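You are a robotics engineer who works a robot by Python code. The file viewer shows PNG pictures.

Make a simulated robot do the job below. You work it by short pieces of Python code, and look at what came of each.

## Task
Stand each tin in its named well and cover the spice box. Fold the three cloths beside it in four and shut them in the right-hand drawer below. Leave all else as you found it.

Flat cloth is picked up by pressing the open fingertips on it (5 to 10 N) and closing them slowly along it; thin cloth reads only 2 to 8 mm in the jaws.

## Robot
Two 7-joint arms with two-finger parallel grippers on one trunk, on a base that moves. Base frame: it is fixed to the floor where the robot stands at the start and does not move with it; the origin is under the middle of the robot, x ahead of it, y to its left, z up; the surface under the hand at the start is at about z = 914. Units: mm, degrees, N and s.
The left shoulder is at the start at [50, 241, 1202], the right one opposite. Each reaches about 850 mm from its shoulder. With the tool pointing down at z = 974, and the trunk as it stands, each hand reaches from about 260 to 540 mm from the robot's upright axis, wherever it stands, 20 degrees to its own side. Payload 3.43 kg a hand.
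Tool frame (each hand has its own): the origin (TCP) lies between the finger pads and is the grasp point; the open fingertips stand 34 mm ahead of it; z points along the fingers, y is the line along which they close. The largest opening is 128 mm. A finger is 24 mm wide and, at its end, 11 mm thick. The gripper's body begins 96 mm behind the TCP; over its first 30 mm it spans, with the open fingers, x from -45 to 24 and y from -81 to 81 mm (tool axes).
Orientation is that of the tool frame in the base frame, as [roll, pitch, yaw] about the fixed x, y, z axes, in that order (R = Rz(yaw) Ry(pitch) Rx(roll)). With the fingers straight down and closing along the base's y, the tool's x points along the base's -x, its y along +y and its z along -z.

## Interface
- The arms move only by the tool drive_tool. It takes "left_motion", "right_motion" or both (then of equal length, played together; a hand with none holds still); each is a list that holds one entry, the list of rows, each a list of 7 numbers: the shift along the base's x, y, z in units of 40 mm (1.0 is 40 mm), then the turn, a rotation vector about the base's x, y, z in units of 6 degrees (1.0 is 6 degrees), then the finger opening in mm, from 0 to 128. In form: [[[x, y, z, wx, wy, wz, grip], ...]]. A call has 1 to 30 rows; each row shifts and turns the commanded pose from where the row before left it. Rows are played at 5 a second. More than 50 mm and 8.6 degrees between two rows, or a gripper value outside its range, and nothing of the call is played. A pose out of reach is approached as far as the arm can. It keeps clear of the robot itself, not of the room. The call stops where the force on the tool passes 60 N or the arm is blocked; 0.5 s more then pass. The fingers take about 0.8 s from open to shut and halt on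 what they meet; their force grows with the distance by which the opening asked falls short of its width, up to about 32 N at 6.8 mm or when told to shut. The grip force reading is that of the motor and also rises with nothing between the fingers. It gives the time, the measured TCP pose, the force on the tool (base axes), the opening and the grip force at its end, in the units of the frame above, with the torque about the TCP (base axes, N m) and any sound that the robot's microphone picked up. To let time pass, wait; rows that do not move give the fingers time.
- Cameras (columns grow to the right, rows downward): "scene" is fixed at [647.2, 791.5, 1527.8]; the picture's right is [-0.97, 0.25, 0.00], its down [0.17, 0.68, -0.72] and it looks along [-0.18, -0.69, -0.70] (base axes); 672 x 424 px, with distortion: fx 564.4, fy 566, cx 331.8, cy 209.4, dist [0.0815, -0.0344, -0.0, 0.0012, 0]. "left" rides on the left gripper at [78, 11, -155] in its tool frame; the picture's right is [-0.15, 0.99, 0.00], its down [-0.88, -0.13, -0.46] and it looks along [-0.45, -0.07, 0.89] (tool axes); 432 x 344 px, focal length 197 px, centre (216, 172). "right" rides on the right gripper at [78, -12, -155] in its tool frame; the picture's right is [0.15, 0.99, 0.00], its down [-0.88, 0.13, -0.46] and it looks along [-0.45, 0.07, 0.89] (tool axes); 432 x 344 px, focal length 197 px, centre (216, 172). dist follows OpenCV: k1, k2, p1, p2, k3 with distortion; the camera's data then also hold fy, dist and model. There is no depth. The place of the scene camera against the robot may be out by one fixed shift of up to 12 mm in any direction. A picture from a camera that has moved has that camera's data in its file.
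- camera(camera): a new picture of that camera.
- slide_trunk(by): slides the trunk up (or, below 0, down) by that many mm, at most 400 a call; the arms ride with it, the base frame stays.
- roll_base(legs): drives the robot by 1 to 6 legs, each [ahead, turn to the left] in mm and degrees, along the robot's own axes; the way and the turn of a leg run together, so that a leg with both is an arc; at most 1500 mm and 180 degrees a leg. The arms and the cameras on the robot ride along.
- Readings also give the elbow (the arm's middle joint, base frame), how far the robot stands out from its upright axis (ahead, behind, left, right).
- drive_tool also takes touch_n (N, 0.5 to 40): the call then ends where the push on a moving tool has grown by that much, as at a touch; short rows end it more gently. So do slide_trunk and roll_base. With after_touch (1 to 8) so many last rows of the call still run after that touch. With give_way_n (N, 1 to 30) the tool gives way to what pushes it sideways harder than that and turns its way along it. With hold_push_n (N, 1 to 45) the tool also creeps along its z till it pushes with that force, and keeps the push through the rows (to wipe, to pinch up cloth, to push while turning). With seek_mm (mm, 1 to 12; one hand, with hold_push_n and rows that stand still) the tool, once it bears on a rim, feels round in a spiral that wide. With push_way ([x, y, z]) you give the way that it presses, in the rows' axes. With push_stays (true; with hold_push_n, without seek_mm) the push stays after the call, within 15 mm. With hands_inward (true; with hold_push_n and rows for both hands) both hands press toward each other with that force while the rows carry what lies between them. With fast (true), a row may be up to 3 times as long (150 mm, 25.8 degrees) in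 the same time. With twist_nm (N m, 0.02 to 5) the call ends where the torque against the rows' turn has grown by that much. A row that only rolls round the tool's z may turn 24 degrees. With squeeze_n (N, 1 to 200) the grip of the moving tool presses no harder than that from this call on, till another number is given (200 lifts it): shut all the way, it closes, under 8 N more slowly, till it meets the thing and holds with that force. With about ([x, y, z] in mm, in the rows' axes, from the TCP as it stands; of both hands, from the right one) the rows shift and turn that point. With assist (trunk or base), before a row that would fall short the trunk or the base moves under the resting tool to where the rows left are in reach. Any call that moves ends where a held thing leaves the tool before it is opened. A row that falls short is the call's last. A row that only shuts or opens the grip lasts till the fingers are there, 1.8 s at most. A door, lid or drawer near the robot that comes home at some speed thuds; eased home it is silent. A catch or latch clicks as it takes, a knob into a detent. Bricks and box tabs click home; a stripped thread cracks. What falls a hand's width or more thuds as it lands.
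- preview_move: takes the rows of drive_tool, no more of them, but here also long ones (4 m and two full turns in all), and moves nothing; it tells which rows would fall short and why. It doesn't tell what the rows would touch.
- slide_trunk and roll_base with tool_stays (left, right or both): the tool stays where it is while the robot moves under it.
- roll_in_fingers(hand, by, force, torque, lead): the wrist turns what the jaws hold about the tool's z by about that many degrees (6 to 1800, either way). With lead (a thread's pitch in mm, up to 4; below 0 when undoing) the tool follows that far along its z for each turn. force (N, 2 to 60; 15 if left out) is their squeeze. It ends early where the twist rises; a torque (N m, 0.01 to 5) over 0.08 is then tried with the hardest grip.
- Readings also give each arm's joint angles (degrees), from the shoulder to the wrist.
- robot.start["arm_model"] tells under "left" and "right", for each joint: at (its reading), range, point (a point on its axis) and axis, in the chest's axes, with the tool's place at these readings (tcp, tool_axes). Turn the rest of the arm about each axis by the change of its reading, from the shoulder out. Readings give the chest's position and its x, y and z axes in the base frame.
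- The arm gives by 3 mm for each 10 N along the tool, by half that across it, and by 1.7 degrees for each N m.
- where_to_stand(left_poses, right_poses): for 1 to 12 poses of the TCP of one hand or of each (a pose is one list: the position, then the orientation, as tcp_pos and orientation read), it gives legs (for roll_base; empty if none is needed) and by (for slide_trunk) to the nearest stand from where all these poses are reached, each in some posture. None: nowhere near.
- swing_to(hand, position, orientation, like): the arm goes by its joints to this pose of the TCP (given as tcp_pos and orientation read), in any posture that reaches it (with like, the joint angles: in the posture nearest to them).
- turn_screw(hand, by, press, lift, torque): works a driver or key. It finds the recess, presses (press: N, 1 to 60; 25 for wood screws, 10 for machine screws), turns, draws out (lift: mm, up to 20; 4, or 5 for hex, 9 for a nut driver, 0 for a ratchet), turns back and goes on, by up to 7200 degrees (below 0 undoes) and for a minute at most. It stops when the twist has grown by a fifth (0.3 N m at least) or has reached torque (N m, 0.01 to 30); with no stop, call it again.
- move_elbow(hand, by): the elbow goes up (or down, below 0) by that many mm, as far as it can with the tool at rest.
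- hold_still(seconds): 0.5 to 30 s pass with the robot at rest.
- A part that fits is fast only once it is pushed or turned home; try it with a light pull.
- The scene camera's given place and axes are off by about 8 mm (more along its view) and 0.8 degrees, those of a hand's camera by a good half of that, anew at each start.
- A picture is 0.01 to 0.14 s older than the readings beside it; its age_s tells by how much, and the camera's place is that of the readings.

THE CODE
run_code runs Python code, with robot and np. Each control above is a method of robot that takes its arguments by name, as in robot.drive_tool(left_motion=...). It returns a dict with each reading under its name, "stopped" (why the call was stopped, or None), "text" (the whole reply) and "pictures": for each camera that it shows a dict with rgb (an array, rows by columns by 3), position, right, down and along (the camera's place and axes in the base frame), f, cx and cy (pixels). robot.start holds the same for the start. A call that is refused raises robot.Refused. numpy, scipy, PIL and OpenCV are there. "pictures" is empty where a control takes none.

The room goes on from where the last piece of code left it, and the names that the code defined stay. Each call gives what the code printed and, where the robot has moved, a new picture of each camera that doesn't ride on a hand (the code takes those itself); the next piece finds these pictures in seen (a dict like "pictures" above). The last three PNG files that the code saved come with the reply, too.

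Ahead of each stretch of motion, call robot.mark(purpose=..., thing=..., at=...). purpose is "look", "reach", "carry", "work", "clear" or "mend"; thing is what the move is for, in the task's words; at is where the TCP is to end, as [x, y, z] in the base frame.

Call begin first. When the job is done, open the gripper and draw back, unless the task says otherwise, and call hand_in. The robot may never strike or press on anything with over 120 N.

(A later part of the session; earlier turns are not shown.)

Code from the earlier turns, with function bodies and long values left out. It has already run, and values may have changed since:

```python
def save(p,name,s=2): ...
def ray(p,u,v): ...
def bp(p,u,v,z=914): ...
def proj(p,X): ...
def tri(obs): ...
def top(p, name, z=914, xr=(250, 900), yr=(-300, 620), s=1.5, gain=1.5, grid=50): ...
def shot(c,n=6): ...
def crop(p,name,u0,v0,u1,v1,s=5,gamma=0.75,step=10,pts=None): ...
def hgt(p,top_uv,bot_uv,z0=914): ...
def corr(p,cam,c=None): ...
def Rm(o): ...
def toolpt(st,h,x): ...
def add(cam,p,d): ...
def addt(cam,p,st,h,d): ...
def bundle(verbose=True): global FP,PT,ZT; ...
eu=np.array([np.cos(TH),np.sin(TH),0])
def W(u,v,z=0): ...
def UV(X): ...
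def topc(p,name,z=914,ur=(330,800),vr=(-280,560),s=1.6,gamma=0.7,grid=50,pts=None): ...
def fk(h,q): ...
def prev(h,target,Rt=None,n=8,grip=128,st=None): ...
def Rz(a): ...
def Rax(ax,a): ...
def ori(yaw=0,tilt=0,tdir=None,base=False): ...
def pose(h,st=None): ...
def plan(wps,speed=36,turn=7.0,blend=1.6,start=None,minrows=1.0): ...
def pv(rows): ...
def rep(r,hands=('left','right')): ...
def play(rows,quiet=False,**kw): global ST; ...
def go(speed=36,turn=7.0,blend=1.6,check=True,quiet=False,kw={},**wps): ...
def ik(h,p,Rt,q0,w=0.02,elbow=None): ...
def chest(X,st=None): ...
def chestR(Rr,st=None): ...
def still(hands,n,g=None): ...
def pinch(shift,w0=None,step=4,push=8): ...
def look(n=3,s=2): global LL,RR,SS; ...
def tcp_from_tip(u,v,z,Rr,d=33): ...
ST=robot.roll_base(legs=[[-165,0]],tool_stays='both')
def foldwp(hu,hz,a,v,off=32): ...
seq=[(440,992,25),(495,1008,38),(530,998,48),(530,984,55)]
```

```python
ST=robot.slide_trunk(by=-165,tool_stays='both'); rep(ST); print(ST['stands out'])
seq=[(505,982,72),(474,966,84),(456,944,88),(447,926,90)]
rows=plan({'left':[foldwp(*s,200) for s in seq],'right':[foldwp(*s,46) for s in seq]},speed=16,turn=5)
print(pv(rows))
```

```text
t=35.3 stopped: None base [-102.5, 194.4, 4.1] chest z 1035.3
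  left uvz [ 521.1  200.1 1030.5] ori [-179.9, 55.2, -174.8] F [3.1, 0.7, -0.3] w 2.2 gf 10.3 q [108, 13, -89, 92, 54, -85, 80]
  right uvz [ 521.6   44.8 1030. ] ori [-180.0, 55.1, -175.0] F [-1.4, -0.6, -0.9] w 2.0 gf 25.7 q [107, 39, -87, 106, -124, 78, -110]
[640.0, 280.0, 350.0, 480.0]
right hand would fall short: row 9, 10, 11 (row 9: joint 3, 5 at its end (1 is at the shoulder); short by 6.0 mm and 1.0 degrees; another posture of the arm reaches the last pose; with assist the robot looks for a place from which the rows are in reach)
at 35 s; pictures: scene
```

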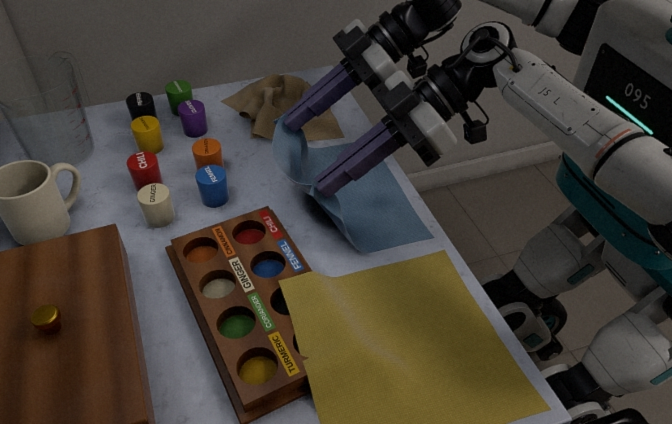

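```python
sl=[(505,982,72),(474,966,85),(456,944,92),(447,926,95)]
sr=[(505,982,70),(474,966,80),(456,944,84),(447,926,85)]
go(left=[foldwp(*s,200) for s in sl],right=[foldwp(*s,46) for s in sr],speed=16,turn=5)
look(); crop(SS,'a.png',200,80,500,320,s=4); topc(SS,'b.png',z=917,ur=(350,600),vr=(-50,300),s=3,grid=25)
```

```text
Traceback (most recent call last):
  File "code21", line 4, in <module>
    go(left=[foldwp(*s,200) for s in sl],right=[foldwp(*s,46) for s in sr],speed=16,turn=5)
    ~~^^^^^^^^^^^^^^^^^^^^^^^^^^^^^^^^^^^^^^^^^^^^^^^^^^^^^^^^^^^^^^^^^^^^^^^^^^^^^^^^^^^^^
  File "code9", line 72, in go
    if 'every row is in reach' not in t: raise RuntimeError(t)
                                         ^^^^^^^^^^^^^^^^^^^^^
RuntimeError: right hand would fall short: row 11 (row 11: joint 3, 5 at its end (1 is at the shoulder); short by 10.0 mm and 1.0 degrees; another posture of the arm reaches the last pose; with assist the robot looks for a place from which the rows are in reach)
at 35 s; pictures: scene
```

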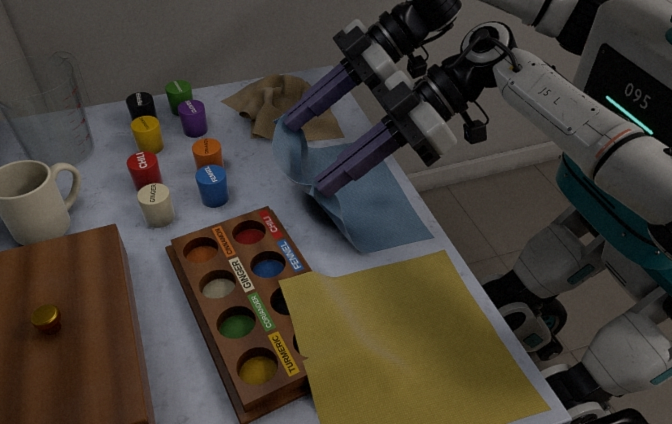

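```python
sl=[(505,982,72),(474,966,85),(456,944,92),(447,926,95)]
sr=[(505,982,70),(474,966,78),(456,944,81),(447,927,81)]
go(left=[foldwp(*s,200) for s in sl],right=[foldwp(*s,46) for s in sr],speed=16,turn=5)
look(); crop(SS,'a.png',200,80,500,320,s=4); topc(SS,'b.png',z=917,ur=(350,600),vr=(-50,300),s=3,grid=25)
```

```text
t=38.1 stopped: None base [-102.5, 194.4, 4.1] chest z 1036.1
  left uvz [410.8 200.2 954.1] ori [0.2, 85.2, 5.3] F [2.6, 0.5, -0.2] w 2.2 gf 10.8 q [101, 4, -119, 121, 5, -115, 121]
  right uvz [419.2  45.9 963.2] ori [-179.9, 80.8, -174.9] F [-0.7, -1.2, 1.4] w 2.0 gf 25.5 q [133, 24, -143, 140, -164, 86, -42]
  >> ["left joints allow a turn about the tool's z of: [90.0, -120.0]", "right joints allow a turn about the tool's z of: [210.0, -130.0]"]
at 38 s; pictures: scene, hands.png, a.png, b.png
```

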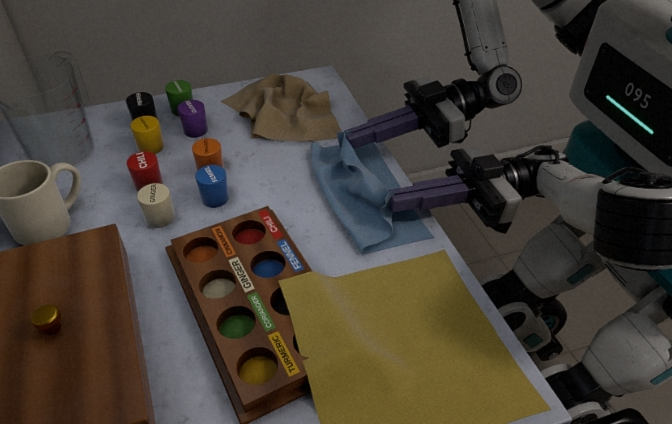

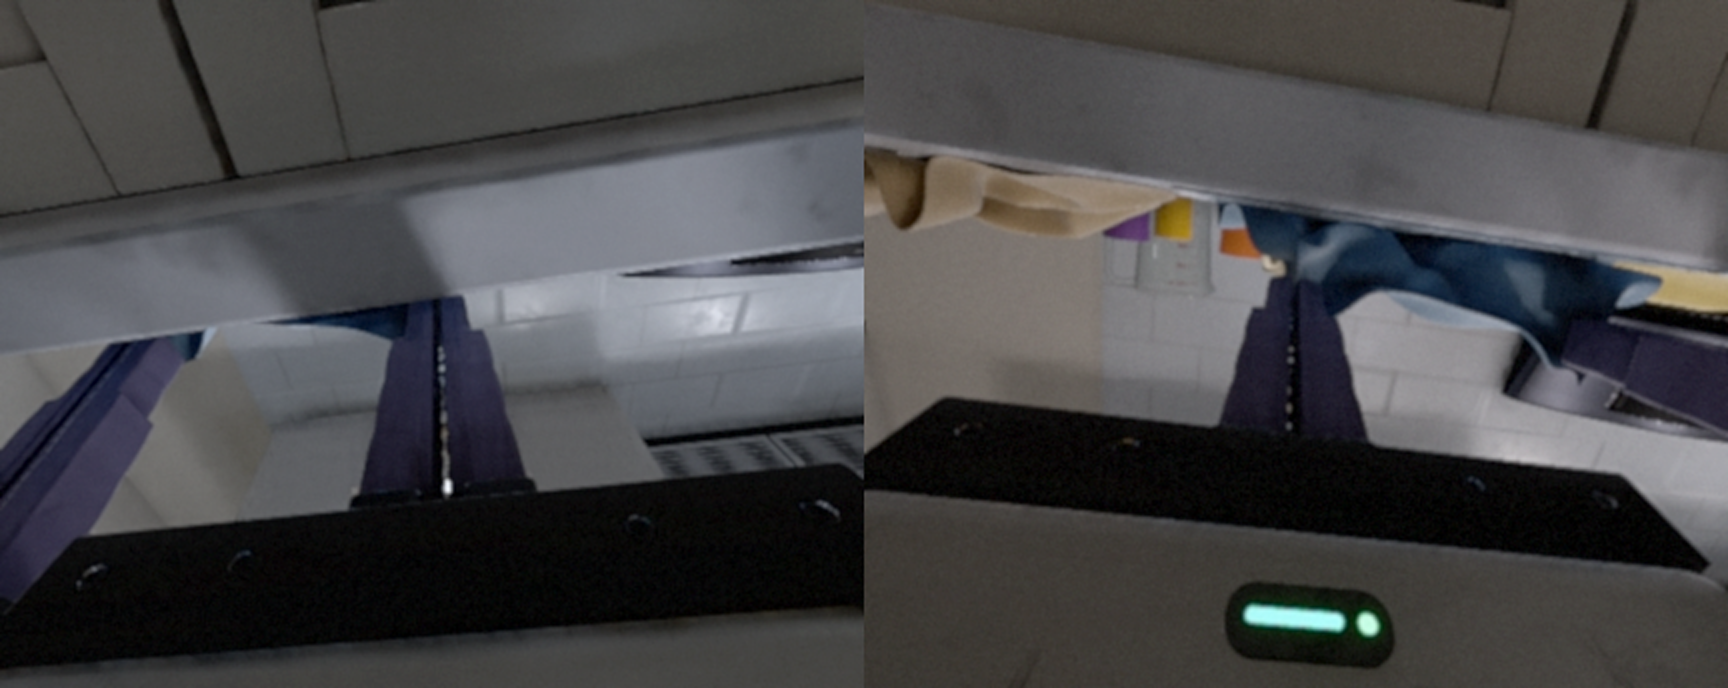

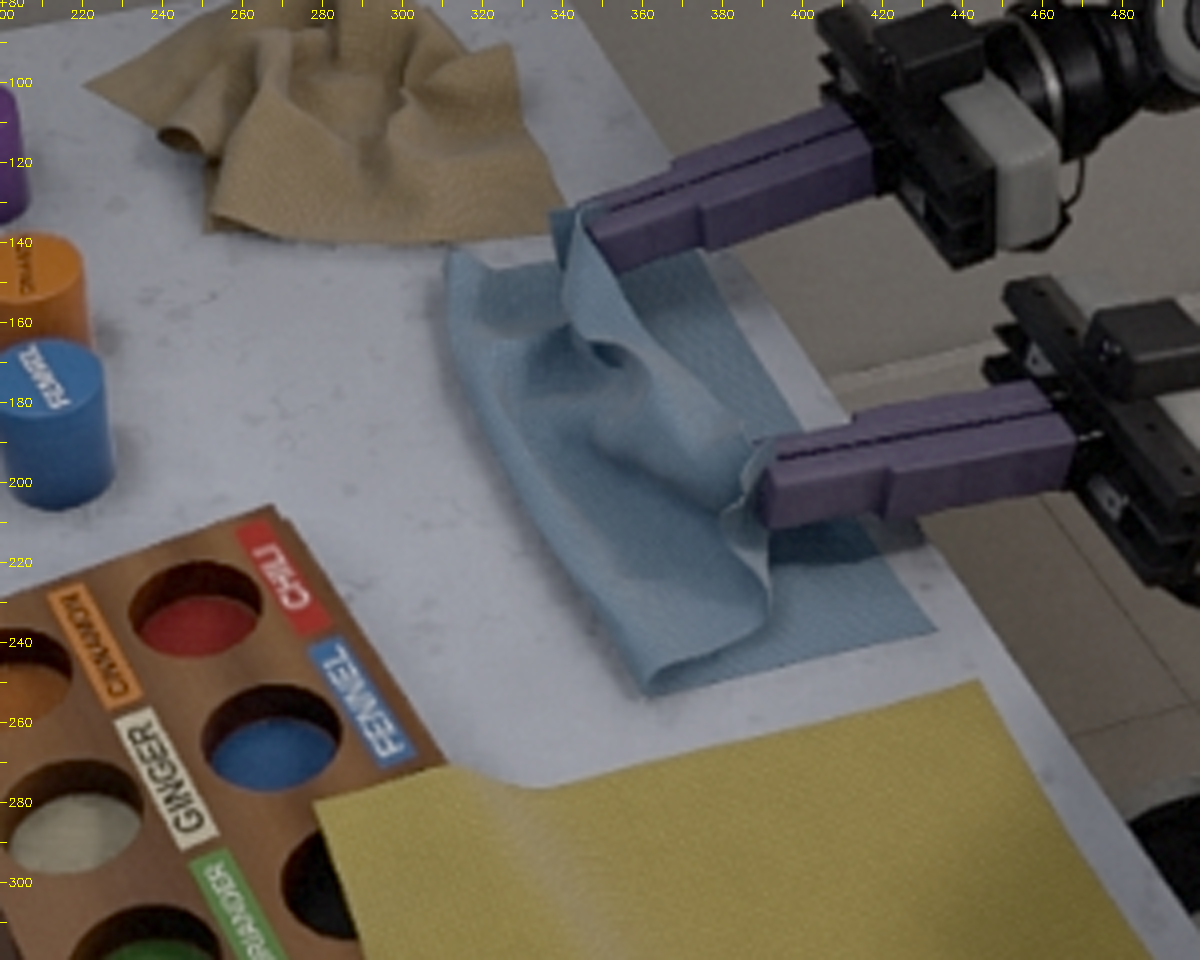

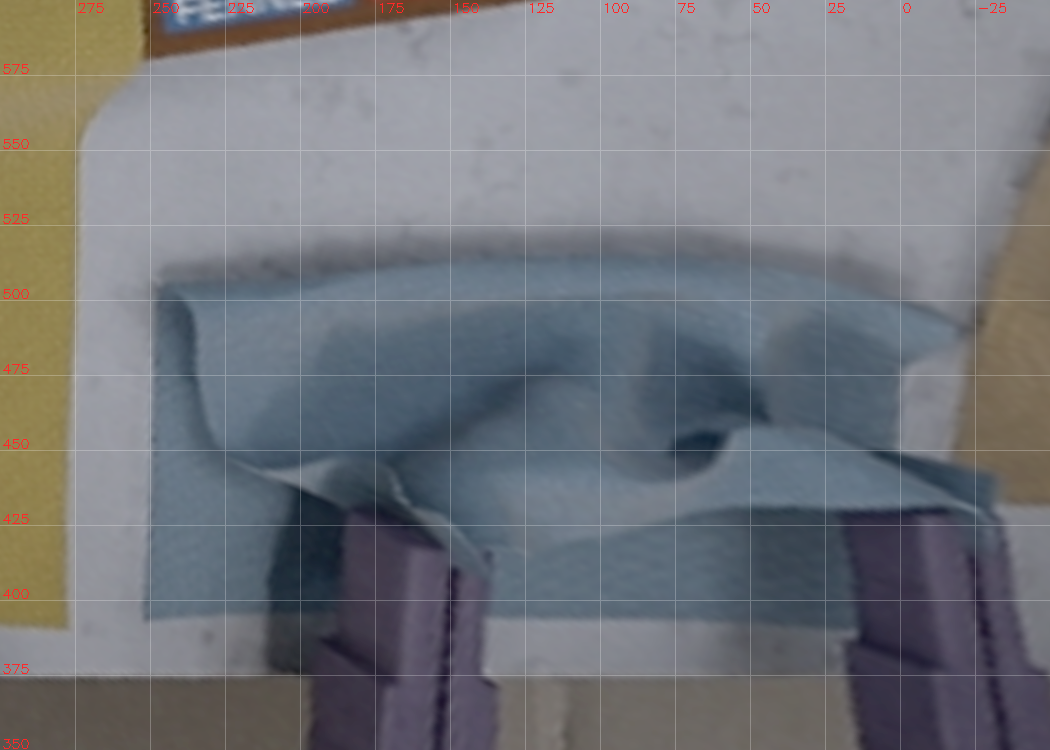

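```python
robot.mark(purpose='clear',thing='blue cloth',at=W(335,215,975).tolist())
pl,Rl=pose('left'); pr,Rr_=pose('right')
go(left=[(pl+W(-2,3,0),None,18),(pl+W(-6,8,0),None,36),(pl+W(-70,12,18),ori(0,80),36)],right=[(pr+W(-2,-3,0),None,18),(pr+W(-6,-8,0),None,36),(pr+W(-70,-10,22),ori(0,70),36)],speed=[2,3,20])
look(); crop(SS,'a.png',200,80,500,320,s=4); topc(SS,'b.png',z=917,ur=(350,600),vr=(-50,300),s=3,grid=25)
```

```text
Traceback (most recent call last):
  File "code23", line 4, in <module>
    go(left=[(pl+W(-2,3,0),None,18),(pl+W(-6,8,0),None,36),(pl+W(-70,12,18),ori(0,80),36)],right=[(pr+W(-2,-3,0),None,18),(pr+W(-6,-8,0),None,36),(pr+W(-70,-10,22),ori(0,70),36)],speed=[2,3,20])
    ~~^^^^^^^^^^^^^^^^^^^^^^^^^^^^^^^^^^^^^^^^^^^^^^^^^^^^^^^^^^^^^^^^^^^^^^^^^^^^^^^^^^^^^^^^^^^^^^^^^^^^^^^^^^^^^^^^^^^^^^^^^^^^^^^^^^^^^^^^^^^^^^^^^^^^^^^^^^^^^^^^^^^^^^^^^^^^^^^^^^^^^^^^^^^^
  File "code9", line 72, in go
    if 'every row is in reach' not in t: raise RuntimeError(t)
                                         ^^^^^^^^^^^^^^^^^^^^^
RuntimeError: right hand would fall short: row 6, 7, 8, 9 (row 6: joint 4 at its end (1 is at the shoulder); short by 14.0 mm and 2.0 degrees; the last pose is in reach with the trunk moved by -150.0 mm; with assist the robot looks for a place from which the rows are in reach)
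at 38 s; pictures: scene
```

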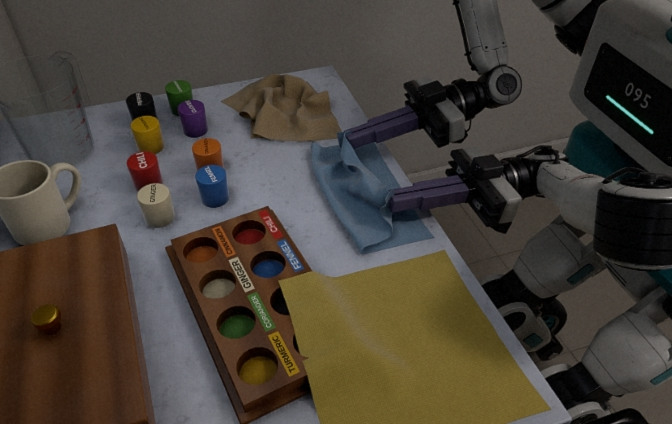

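```python
go(left=[(pl+W(-1,3,0),None,18),(pl+W(-3,8,1),None,36),(tcp_from_tip(418,210,972,ori(0,78)),ori(0,78),36),(tcp_from_tip(395,212,1005,ori(0,55)),ori(0,55),36)],
   right=[(pr+W(0,-2,0),None,18),(pr+W(-1,-5,2),ori(0,80),36),(tcp_from_tip(425,42,975,ori(0,66)),ori(0,66),36),(tcp_from_tip(400,42,1005,ori(0,48)),ori(0,48),36)],speed=[2,3,16,25])
look(); crop(SS,'a.png',200,80,500,320,s=4); topc(SS,'b.png',z=917,ur=(350,600),vr=(-50,300),s=3,grid=25)
```

```text
t=40.9 stopped: None base [-102.5, 194.4, 4.1] chest z 1036.0
  left uvz [ 367.8  211.5 1023.6] ori [179.8, 54.9, -175.3] F [2.1, 2.1, -2.0] w 36.2 gf 0.0 q [118, 16, -88, 121, 65, -98, 103]
  right uvz [ 375.3   42.8 1027.2] ori [-179.8, 47.9, -174.7] F [-0.2, -0.8, -1.6] w 36.0 gf 0.0 q [147, 42, -117, 130, -98, 69, -93]
  >> ["left joints allow a turn about the tool's z of: [280.0, -80.0]", "right joints allow a turn about the tool's z of: [270.0, -80.0]"]
at 41 s; pictures: scene, hands.png, a.png, b.png
```

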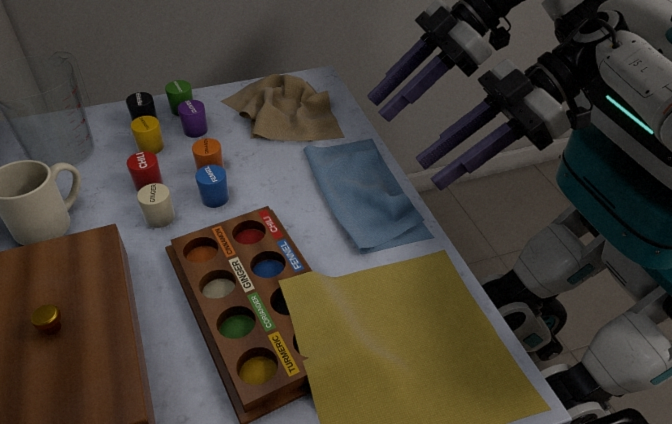

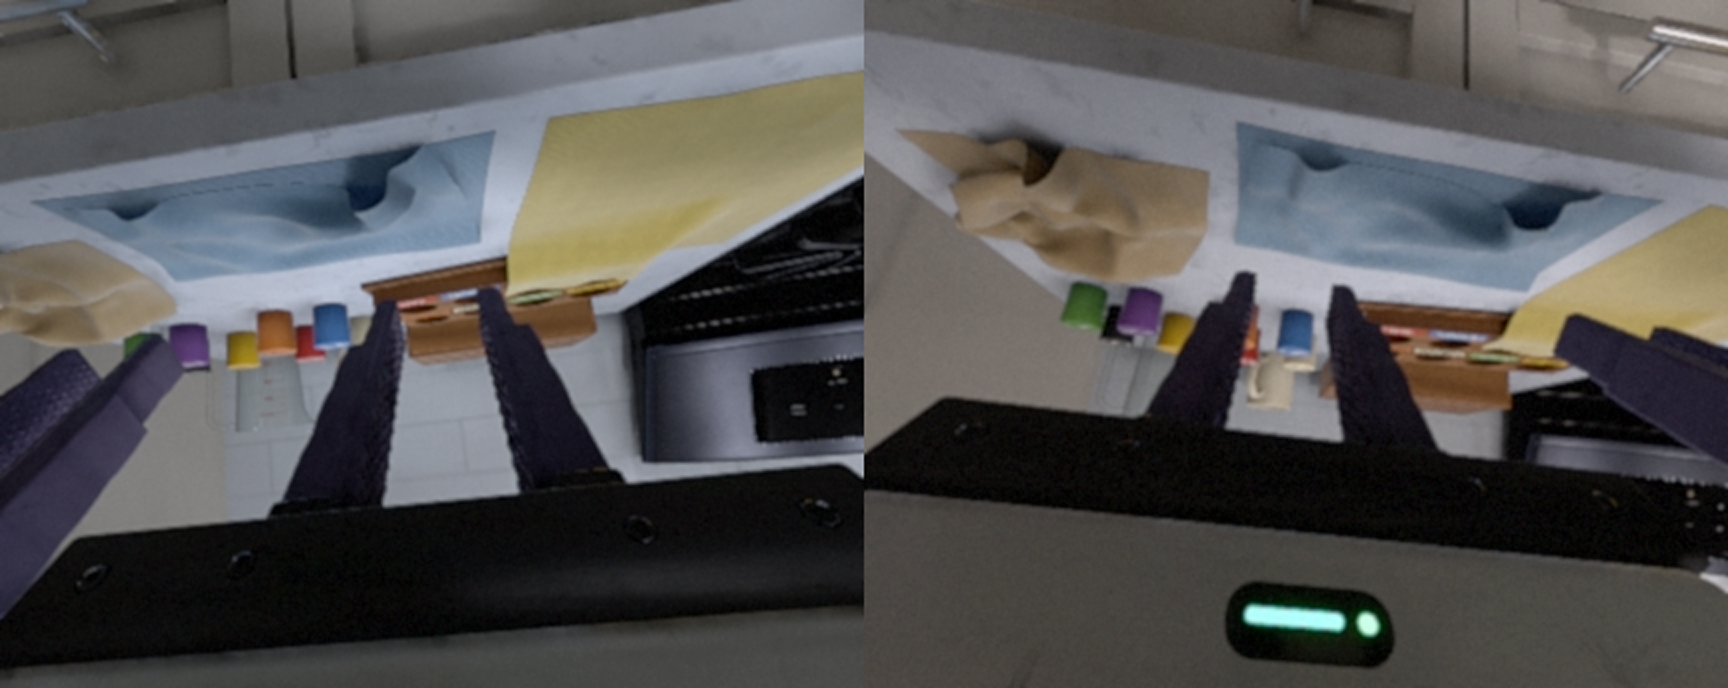

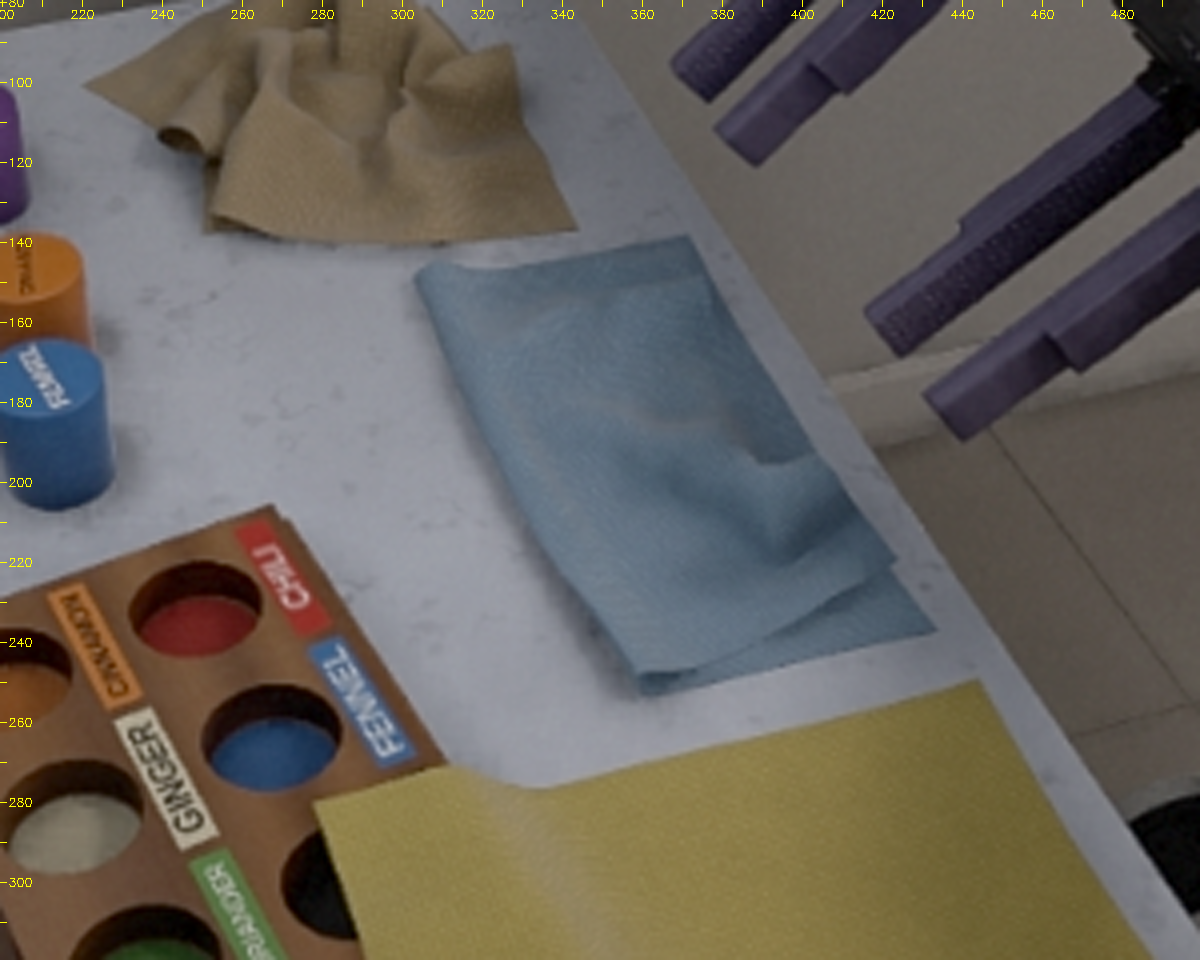

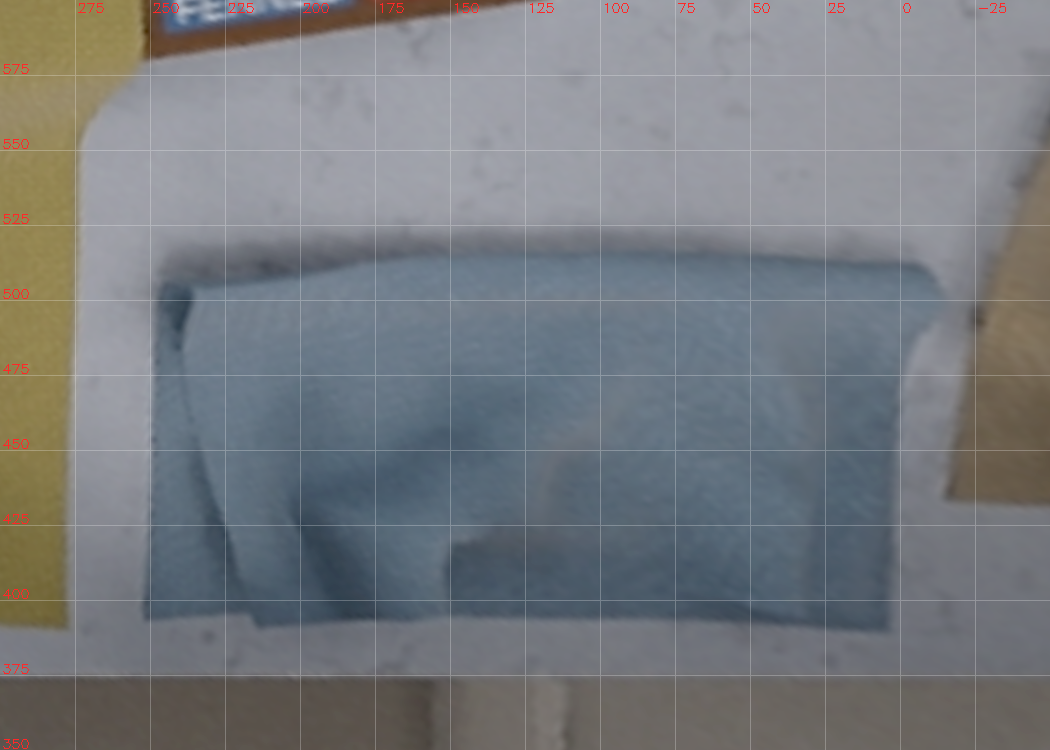

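```python
robot.mark(purpose='reach',thing='far corners of the yellow cloth',at=W(612,286,975).tolist())
ST=robot.slide_trunk(by=165)
ST=robot.roll_base(legs=[[183,0]]); rep(ST)
oy=ori(-90)
wl=[(W(600,500,1060),oy,28),(W(619,500,990),),(W(619,500,957),)]
wr=[(W(590,270,1060),oy,28),(W(612.5,287,1010),),(W(612.5,287,983),)]
print(pv(plan({'left':wl+[(W(605,500,949),),(W(515,505,1010),),(W(415,512,960),ori(-90,15,0))],'right':wr+[(W(598,287,975),),(W(515,290,1010),),(W(415,291,960),ori(-90,15,0))]})))
```

```text
t=45.4 stopped: None base [78.0, 207.0, 4.3] chest z 1199.5
  left uvz [ 551.4  210.8 1188.3] ori [179.8, 55.0, -175.2] F [1.9, -0.2, 0.5] w 36.2 gf 0.0 q [118, 16, -88, 121, 65, -99, 103]
  right uvz [ 559.2   41.5 1191.5] ori [-179.8, 48.0, -174.5] F [-0.8, -0.1, 0.7] w 36.0 gf 0.1 q [147, 42, -117, 130, -98, 69, -93]
left hand would fall short: row 27 (row 27: joint 4 at its end (1 is at the shoulder); short by 9.0 mm and 1.0 degrees; the last pose is in reach with the trunk moved by -100.0 mm; with assist the robot looks for a place from which the rows are in reach)
at 45 s; pictures: scene
```

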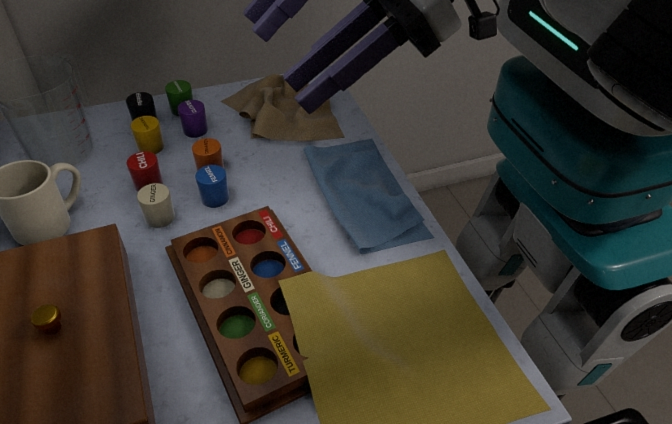

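```python
go(left=wl,right=wr,speed=[36,28,16])
r=play(still(['left','right'],6),hold_push_n=8)
look(); crop(SS,'a.png',200,180,500,424,s=4)
```

```text
t=50.2 stopped: None base [78.9, 206.6, 4.7] chest z 1199.3
  left uvz [619.9 500.1 957.1] ori [179.9, 0.3, 95.1] F [3.7, 1.2, 1.8] w 27.2 gf 0.0 q [95, 50, -98, 86, 94, -86, -54]
  right uvz [611.9 287.6 983.5] ori [179.9, -0.1, 95.1] F [-0.1, 0.9, 1.6] w 30.0 gf 0.1 q [106, -15, -116, 49, -58, 78, -34]
  >> ["left joints allow a turn about the tool's z of: [110.0, -220.0]", "right joints allow a turn about the tool's z of: [80.0, -140.0]"]
t=52.0 stopped: None base [78.9, 206.6, 4.7] chest z 1199.4
  left uvz [619.6 500.  948.9] ori [179.9, 0.2, 95.1] F [1.3, 2.6, 8.7] w 27.2 gf 0.0 q [94, 50, -98, 86, 93, -85, -54]
  right uvz [611.  287.4 975.4] ori [179.9, -0.2, 95.1] F [0.6, 1.1, 4.1] w 27.0 gf 0.5 q [105, -15, -117, 49, -59, 77, -34]
  >> ["left joints allow a turn about the tool's z of: [110.0, -220.0]", "right joints allow a turn about the tool's z of: [80.0, -140.0]"]
at 52 s; pictures: scene, hands.png, a.png
```

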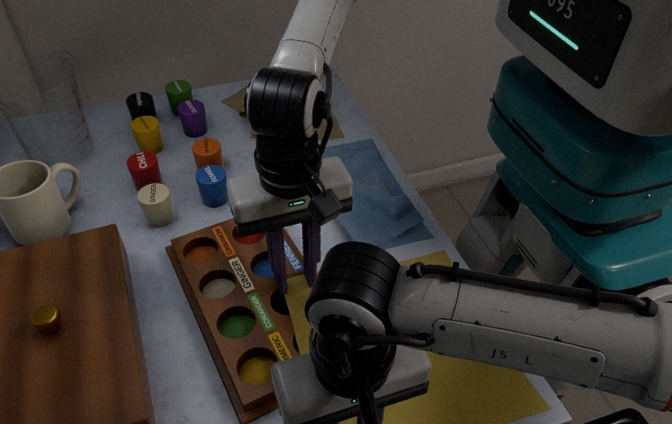

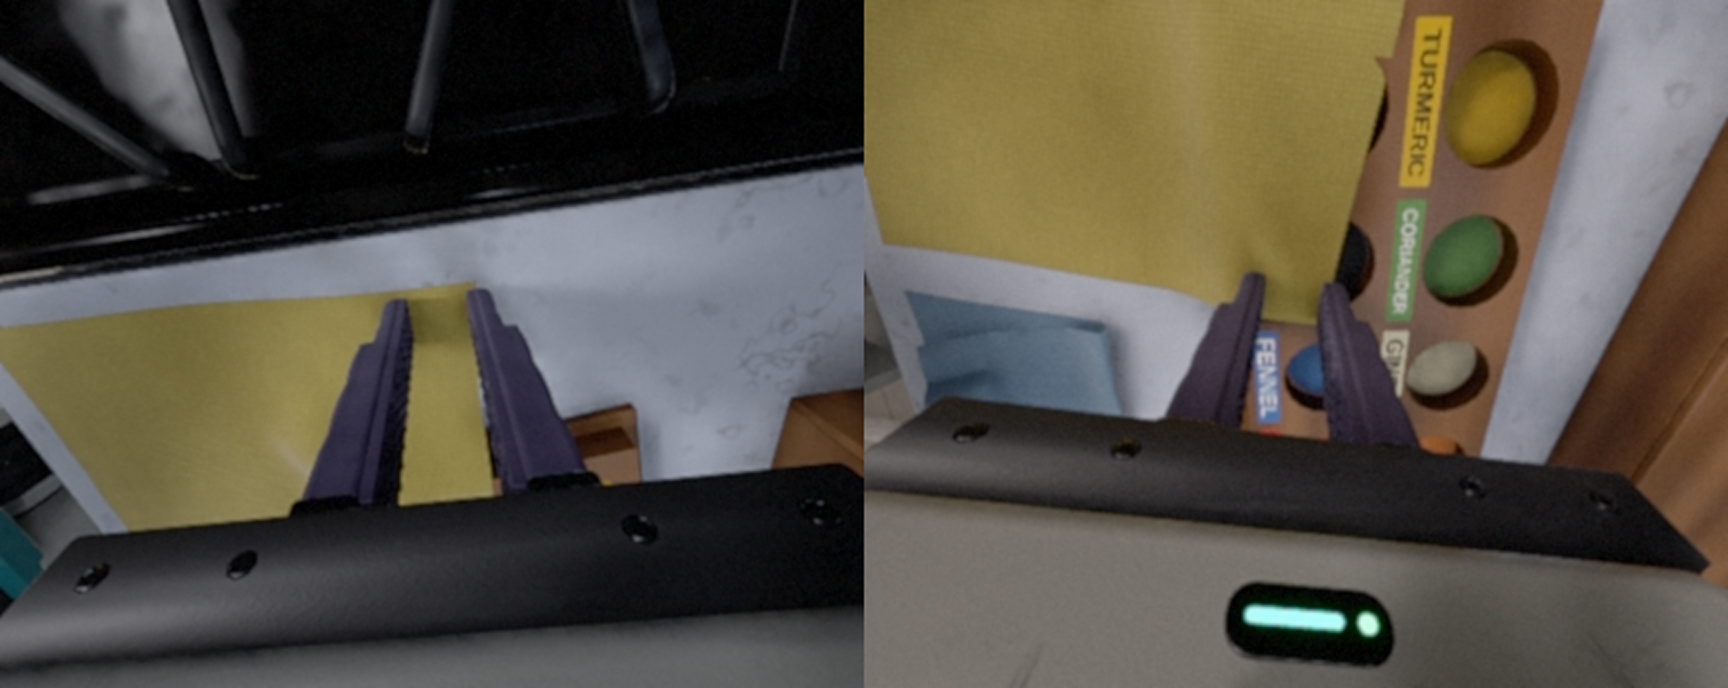

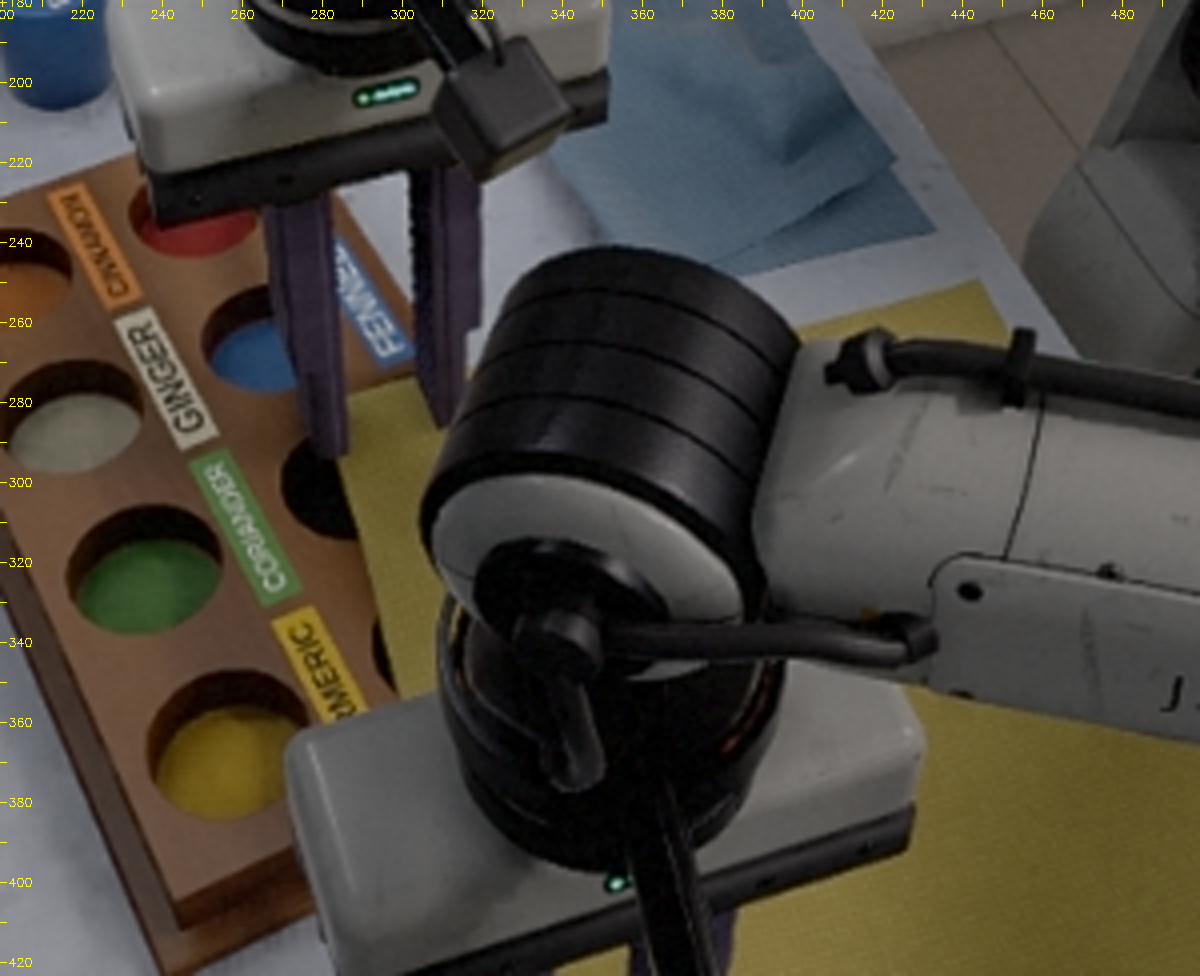

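```python
robot.mark(purpose='work',thing='pinch up the yellow cloth',at=W(599,287,975).tolist())
r=pinch({'left':-12*eu,'right':-12*eu})
look()
```

```text
t=54.6 stopped: None base [78.9, 206.6, 4.7] chest z 1199.3
  left uvz [608.8 499.  949. ] ori [179.5, 0.1, 95.1] F [5.0, 0.3, 8.1] w 1.8 gf 10.5 q [94, 52, -98, 89, 92, -84, -52]
  right uvz [600.5 287.2 975.3] ori [179.7, -0.2, 94.9] F [3.1, 1.4, 7.7] w 0.0 gf 0.4 q [106, -13, -117, 54, -59, 76, -31]
  >> ["left joints allow a turn about the tool's z of: [120.0, -220.0]", "right joints allow a turn about the tool's z of: [100.0, -140.0]"]
at 55 s; pictures: scene, hands.png
```

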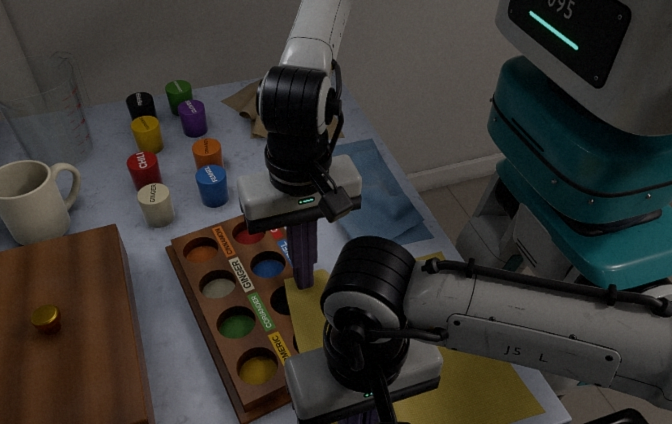

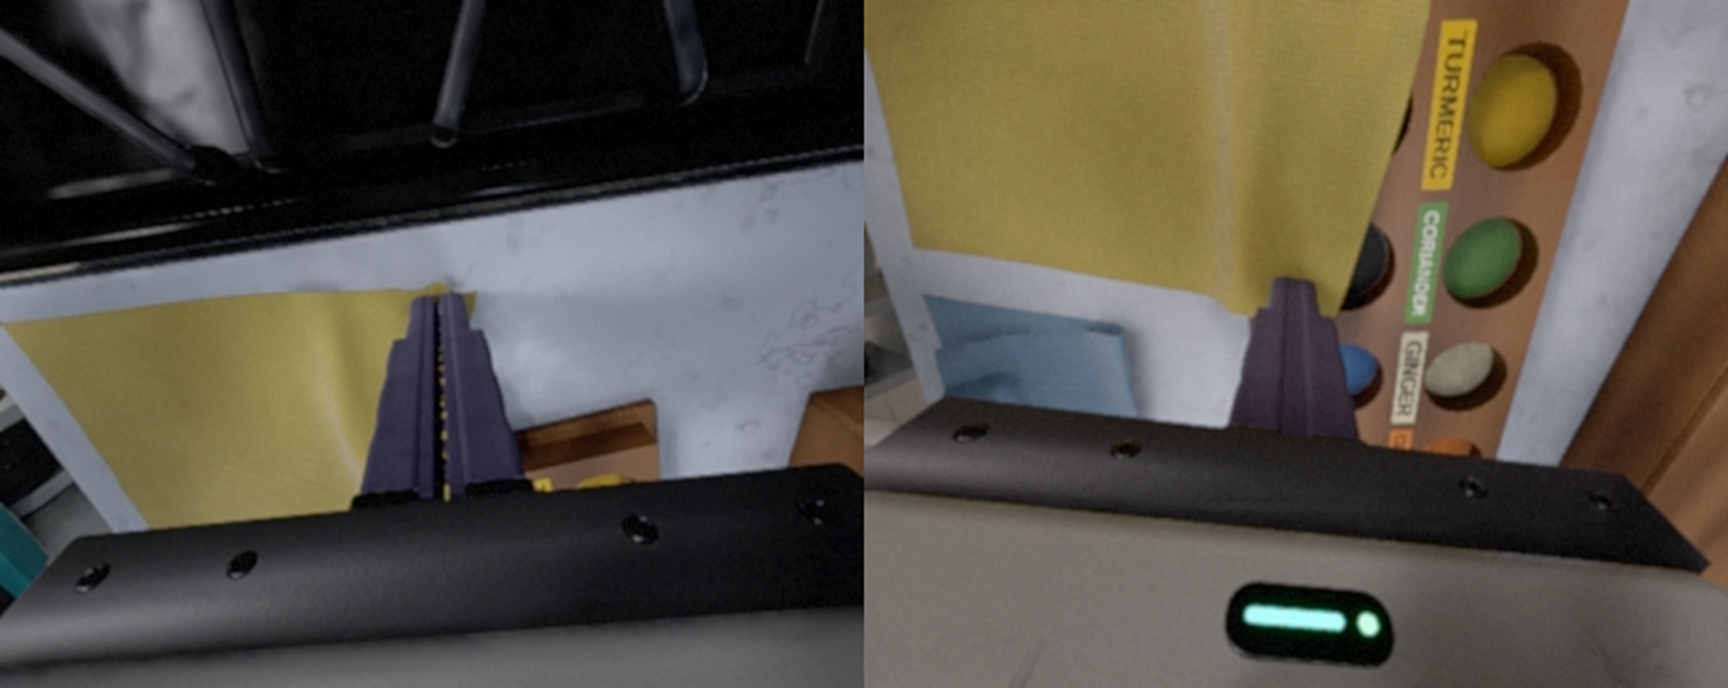

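```python
topc(RR,'a.png',z=943,ur=(540,700),vr=(220,400),s=6,grid=10)
topc(LL,'b.png',z=916,ur=(520,700),vr=(400,560),s=6,grid=10)
```

```text
at 55 s; pictures: a.png, b.png
```

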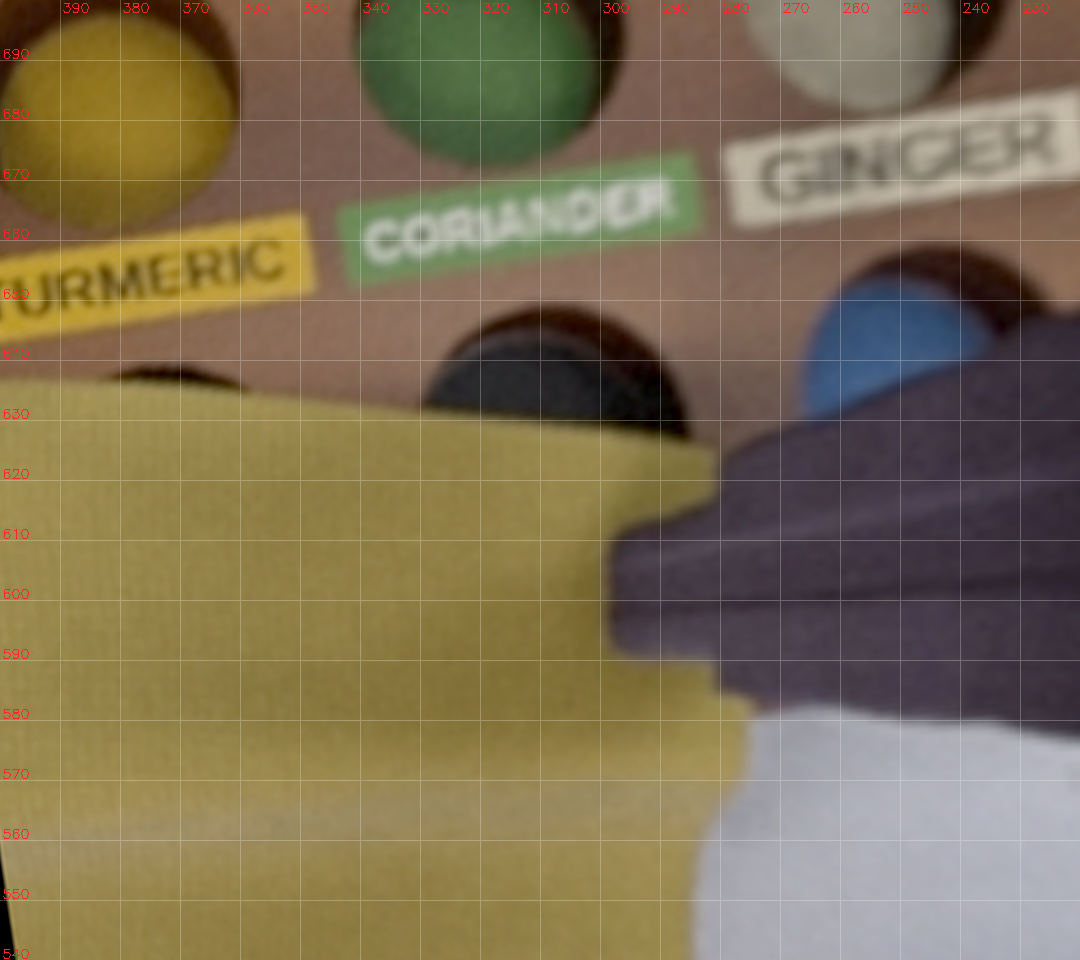

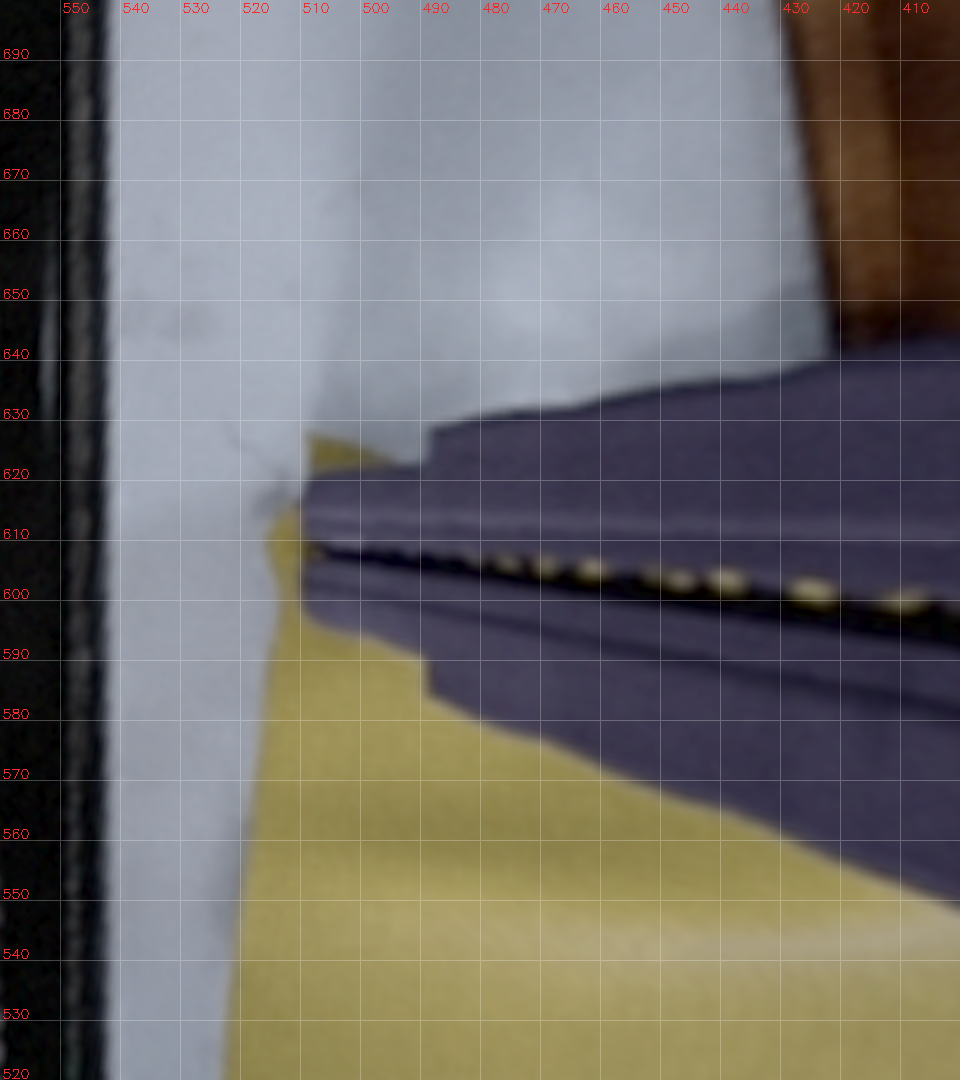

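```python
robot.mark(purpose='mend',thing='pinch the right far corner of the yellow cloth again',at=W(605,293,975).tolist())
od=ori(-132); dd=W(0.743,-0.669,0)
go(right=[(W(601,288,988),None,0),(W(605.5,292.5,992),od,36),(W(605.5,292.5,982),)],speed=[14,14,10],turn=8)
r=play(still(['right'],5),hold_push_n=9)
r=pinch({'right':-14*dd},push=9)
look()
```

```text
t=57.4 stopped: None base [78.9, 206.6, 4.7] chest z 1200.1
  right uvz [604.  292.5 978.3] ori [-179.6, 0.1, 53.1] F [-0.9, -0.3, 1.5] w 37.0 gf 0.0 q [106, -15, -118, 50, -57, 77, 9]
  >> ["right joints allow a turn about the tool's z of: [60.0, -180.0]"]
t=58.8 stopped: None base [78.9, 206.6, 4.7] chest z 1200.2
  right uvz [604.8 292.7 975.2] ori [-179.9, -0.1, 53.0] F [-1.1, -2.3, 9.6] w 36.0 gf 0.0 q [105, -15, -118, 50, -57, 77, 9]
  >> ["right joints allow a turn about the tool's z of: [60.0, -180.0]"]
t=62.0 stopped: None base [78.9, 206.6, 4.7] chest z 1200.1
  right uvz [595.9 300.6 975.2] ori [179.9, -0.3, 52.8] F [1.0, -1.2, 8.0] w 2.0 gf 11.1 q [106, -16, -118, 52, -58, 76, 11]
  >> ["right joints allow a turn about the tool's z of: [30.0, -180.0]"]
at 62 s; pictures: scene, hands.png
```

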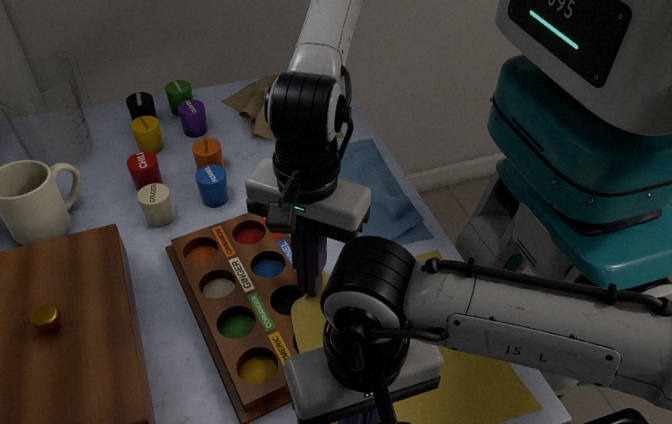

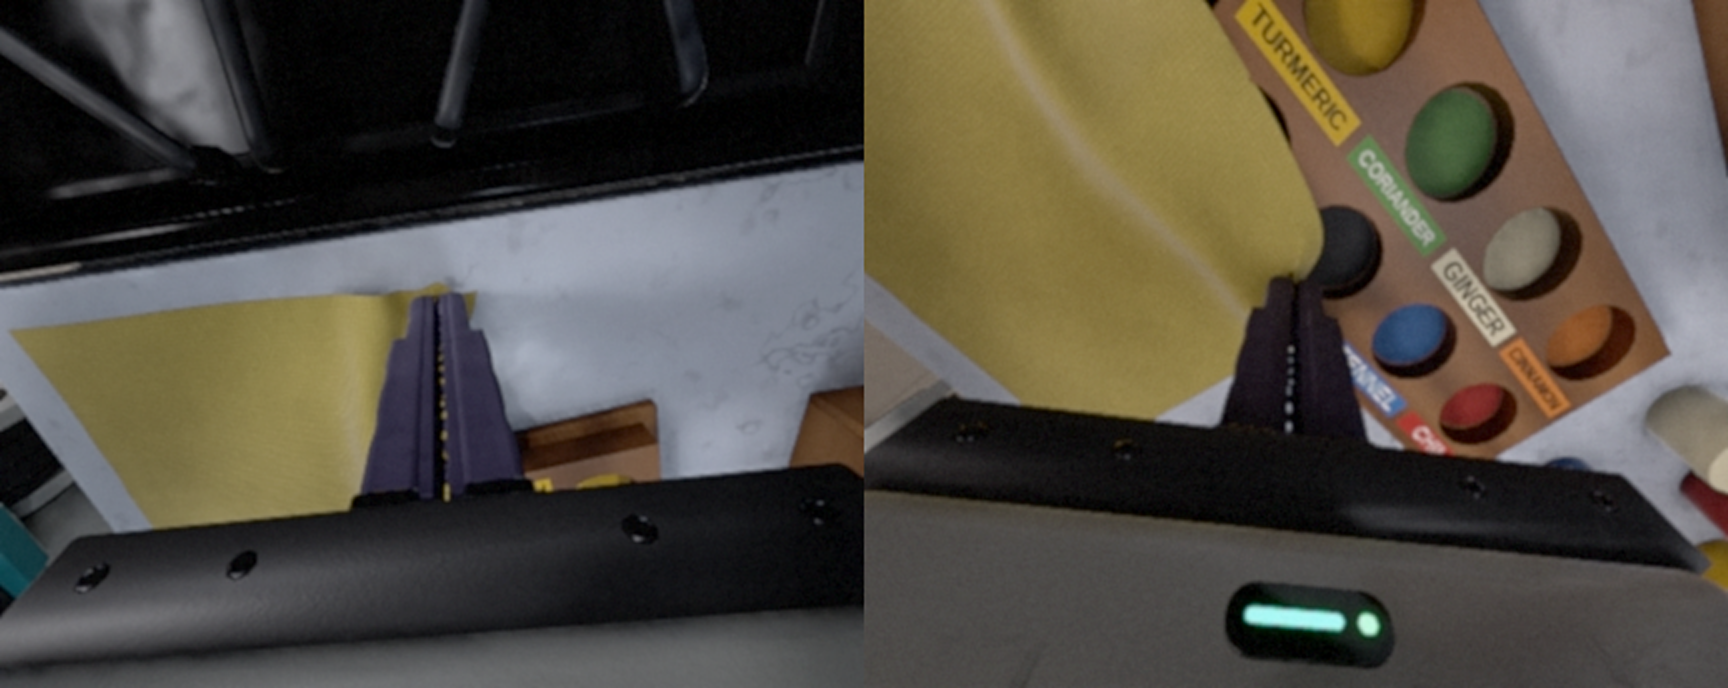

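```python
print('near-left corner',UV(bp(SS,542,408,915)),'near-right',UV(bp(LL,6,165,915)))
robot.mark(purpose='work',thing='fold the yellow cloth back off the box',at=W(425,510,962).tolist())
def tw(u,v,h,Rr,g=None,dz=0): return (tcp_from_tip(u,v,914+h+dz,Rr),Rr,g)
go(left=[tw(598,500,42,ori(-90),0,4),tw(525,505,72,ori(-90),0,4),tw(470,508,58,ori(-90,6,0),0,4),tw(434,509,16,ori(-90,10,0),0,4)],
   right=[tw(588,302,52,ori(-125),0,4),tw(525,304,72,ori(-92),0,4),tw(470,306,58,ori(-65,6,0),0,4),tw(434,307,16,ori(-52,10,0),0,4)],speed=[14,20,20,14],turn=8)
look(); crop(SS,'a.png',280,180,600,424,s=4); topc(RR,'b.png',z=917,ur=(350,600),vr=(200,560),s=3,grid=25)
```

```text
near-left corner [397.6 521.7 915. ] near-right [398.4 521.1 915. ]
t=66.1 stopped: None base [78.9, 206.6, 4.7] chest z 1200.0
  left uvz [427.1 509.5 961.7] ori [170.5, 0.0, 95.0] F [1.4, 2.1, 0.4] w 1.8 gf 10.0 q [94, 84, -95, 140, 81, -84, -34]
  right uvz [427.  308.3 961.8] ori [172.8, 6.5, 133.0] F [0.0, 1.6, 0.6] w 1.8 gf 10.3 q [116, -12, -110, 99, -76, 66, -24]
  >> ["left joints allow a turn about the tool's z of: [130.0, -200.0]", "right joints allow a turn about the tool's z of: [60.0, -150.0]"]
at 66 s; pictures: scene, hands.png, a.png, b.png
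```

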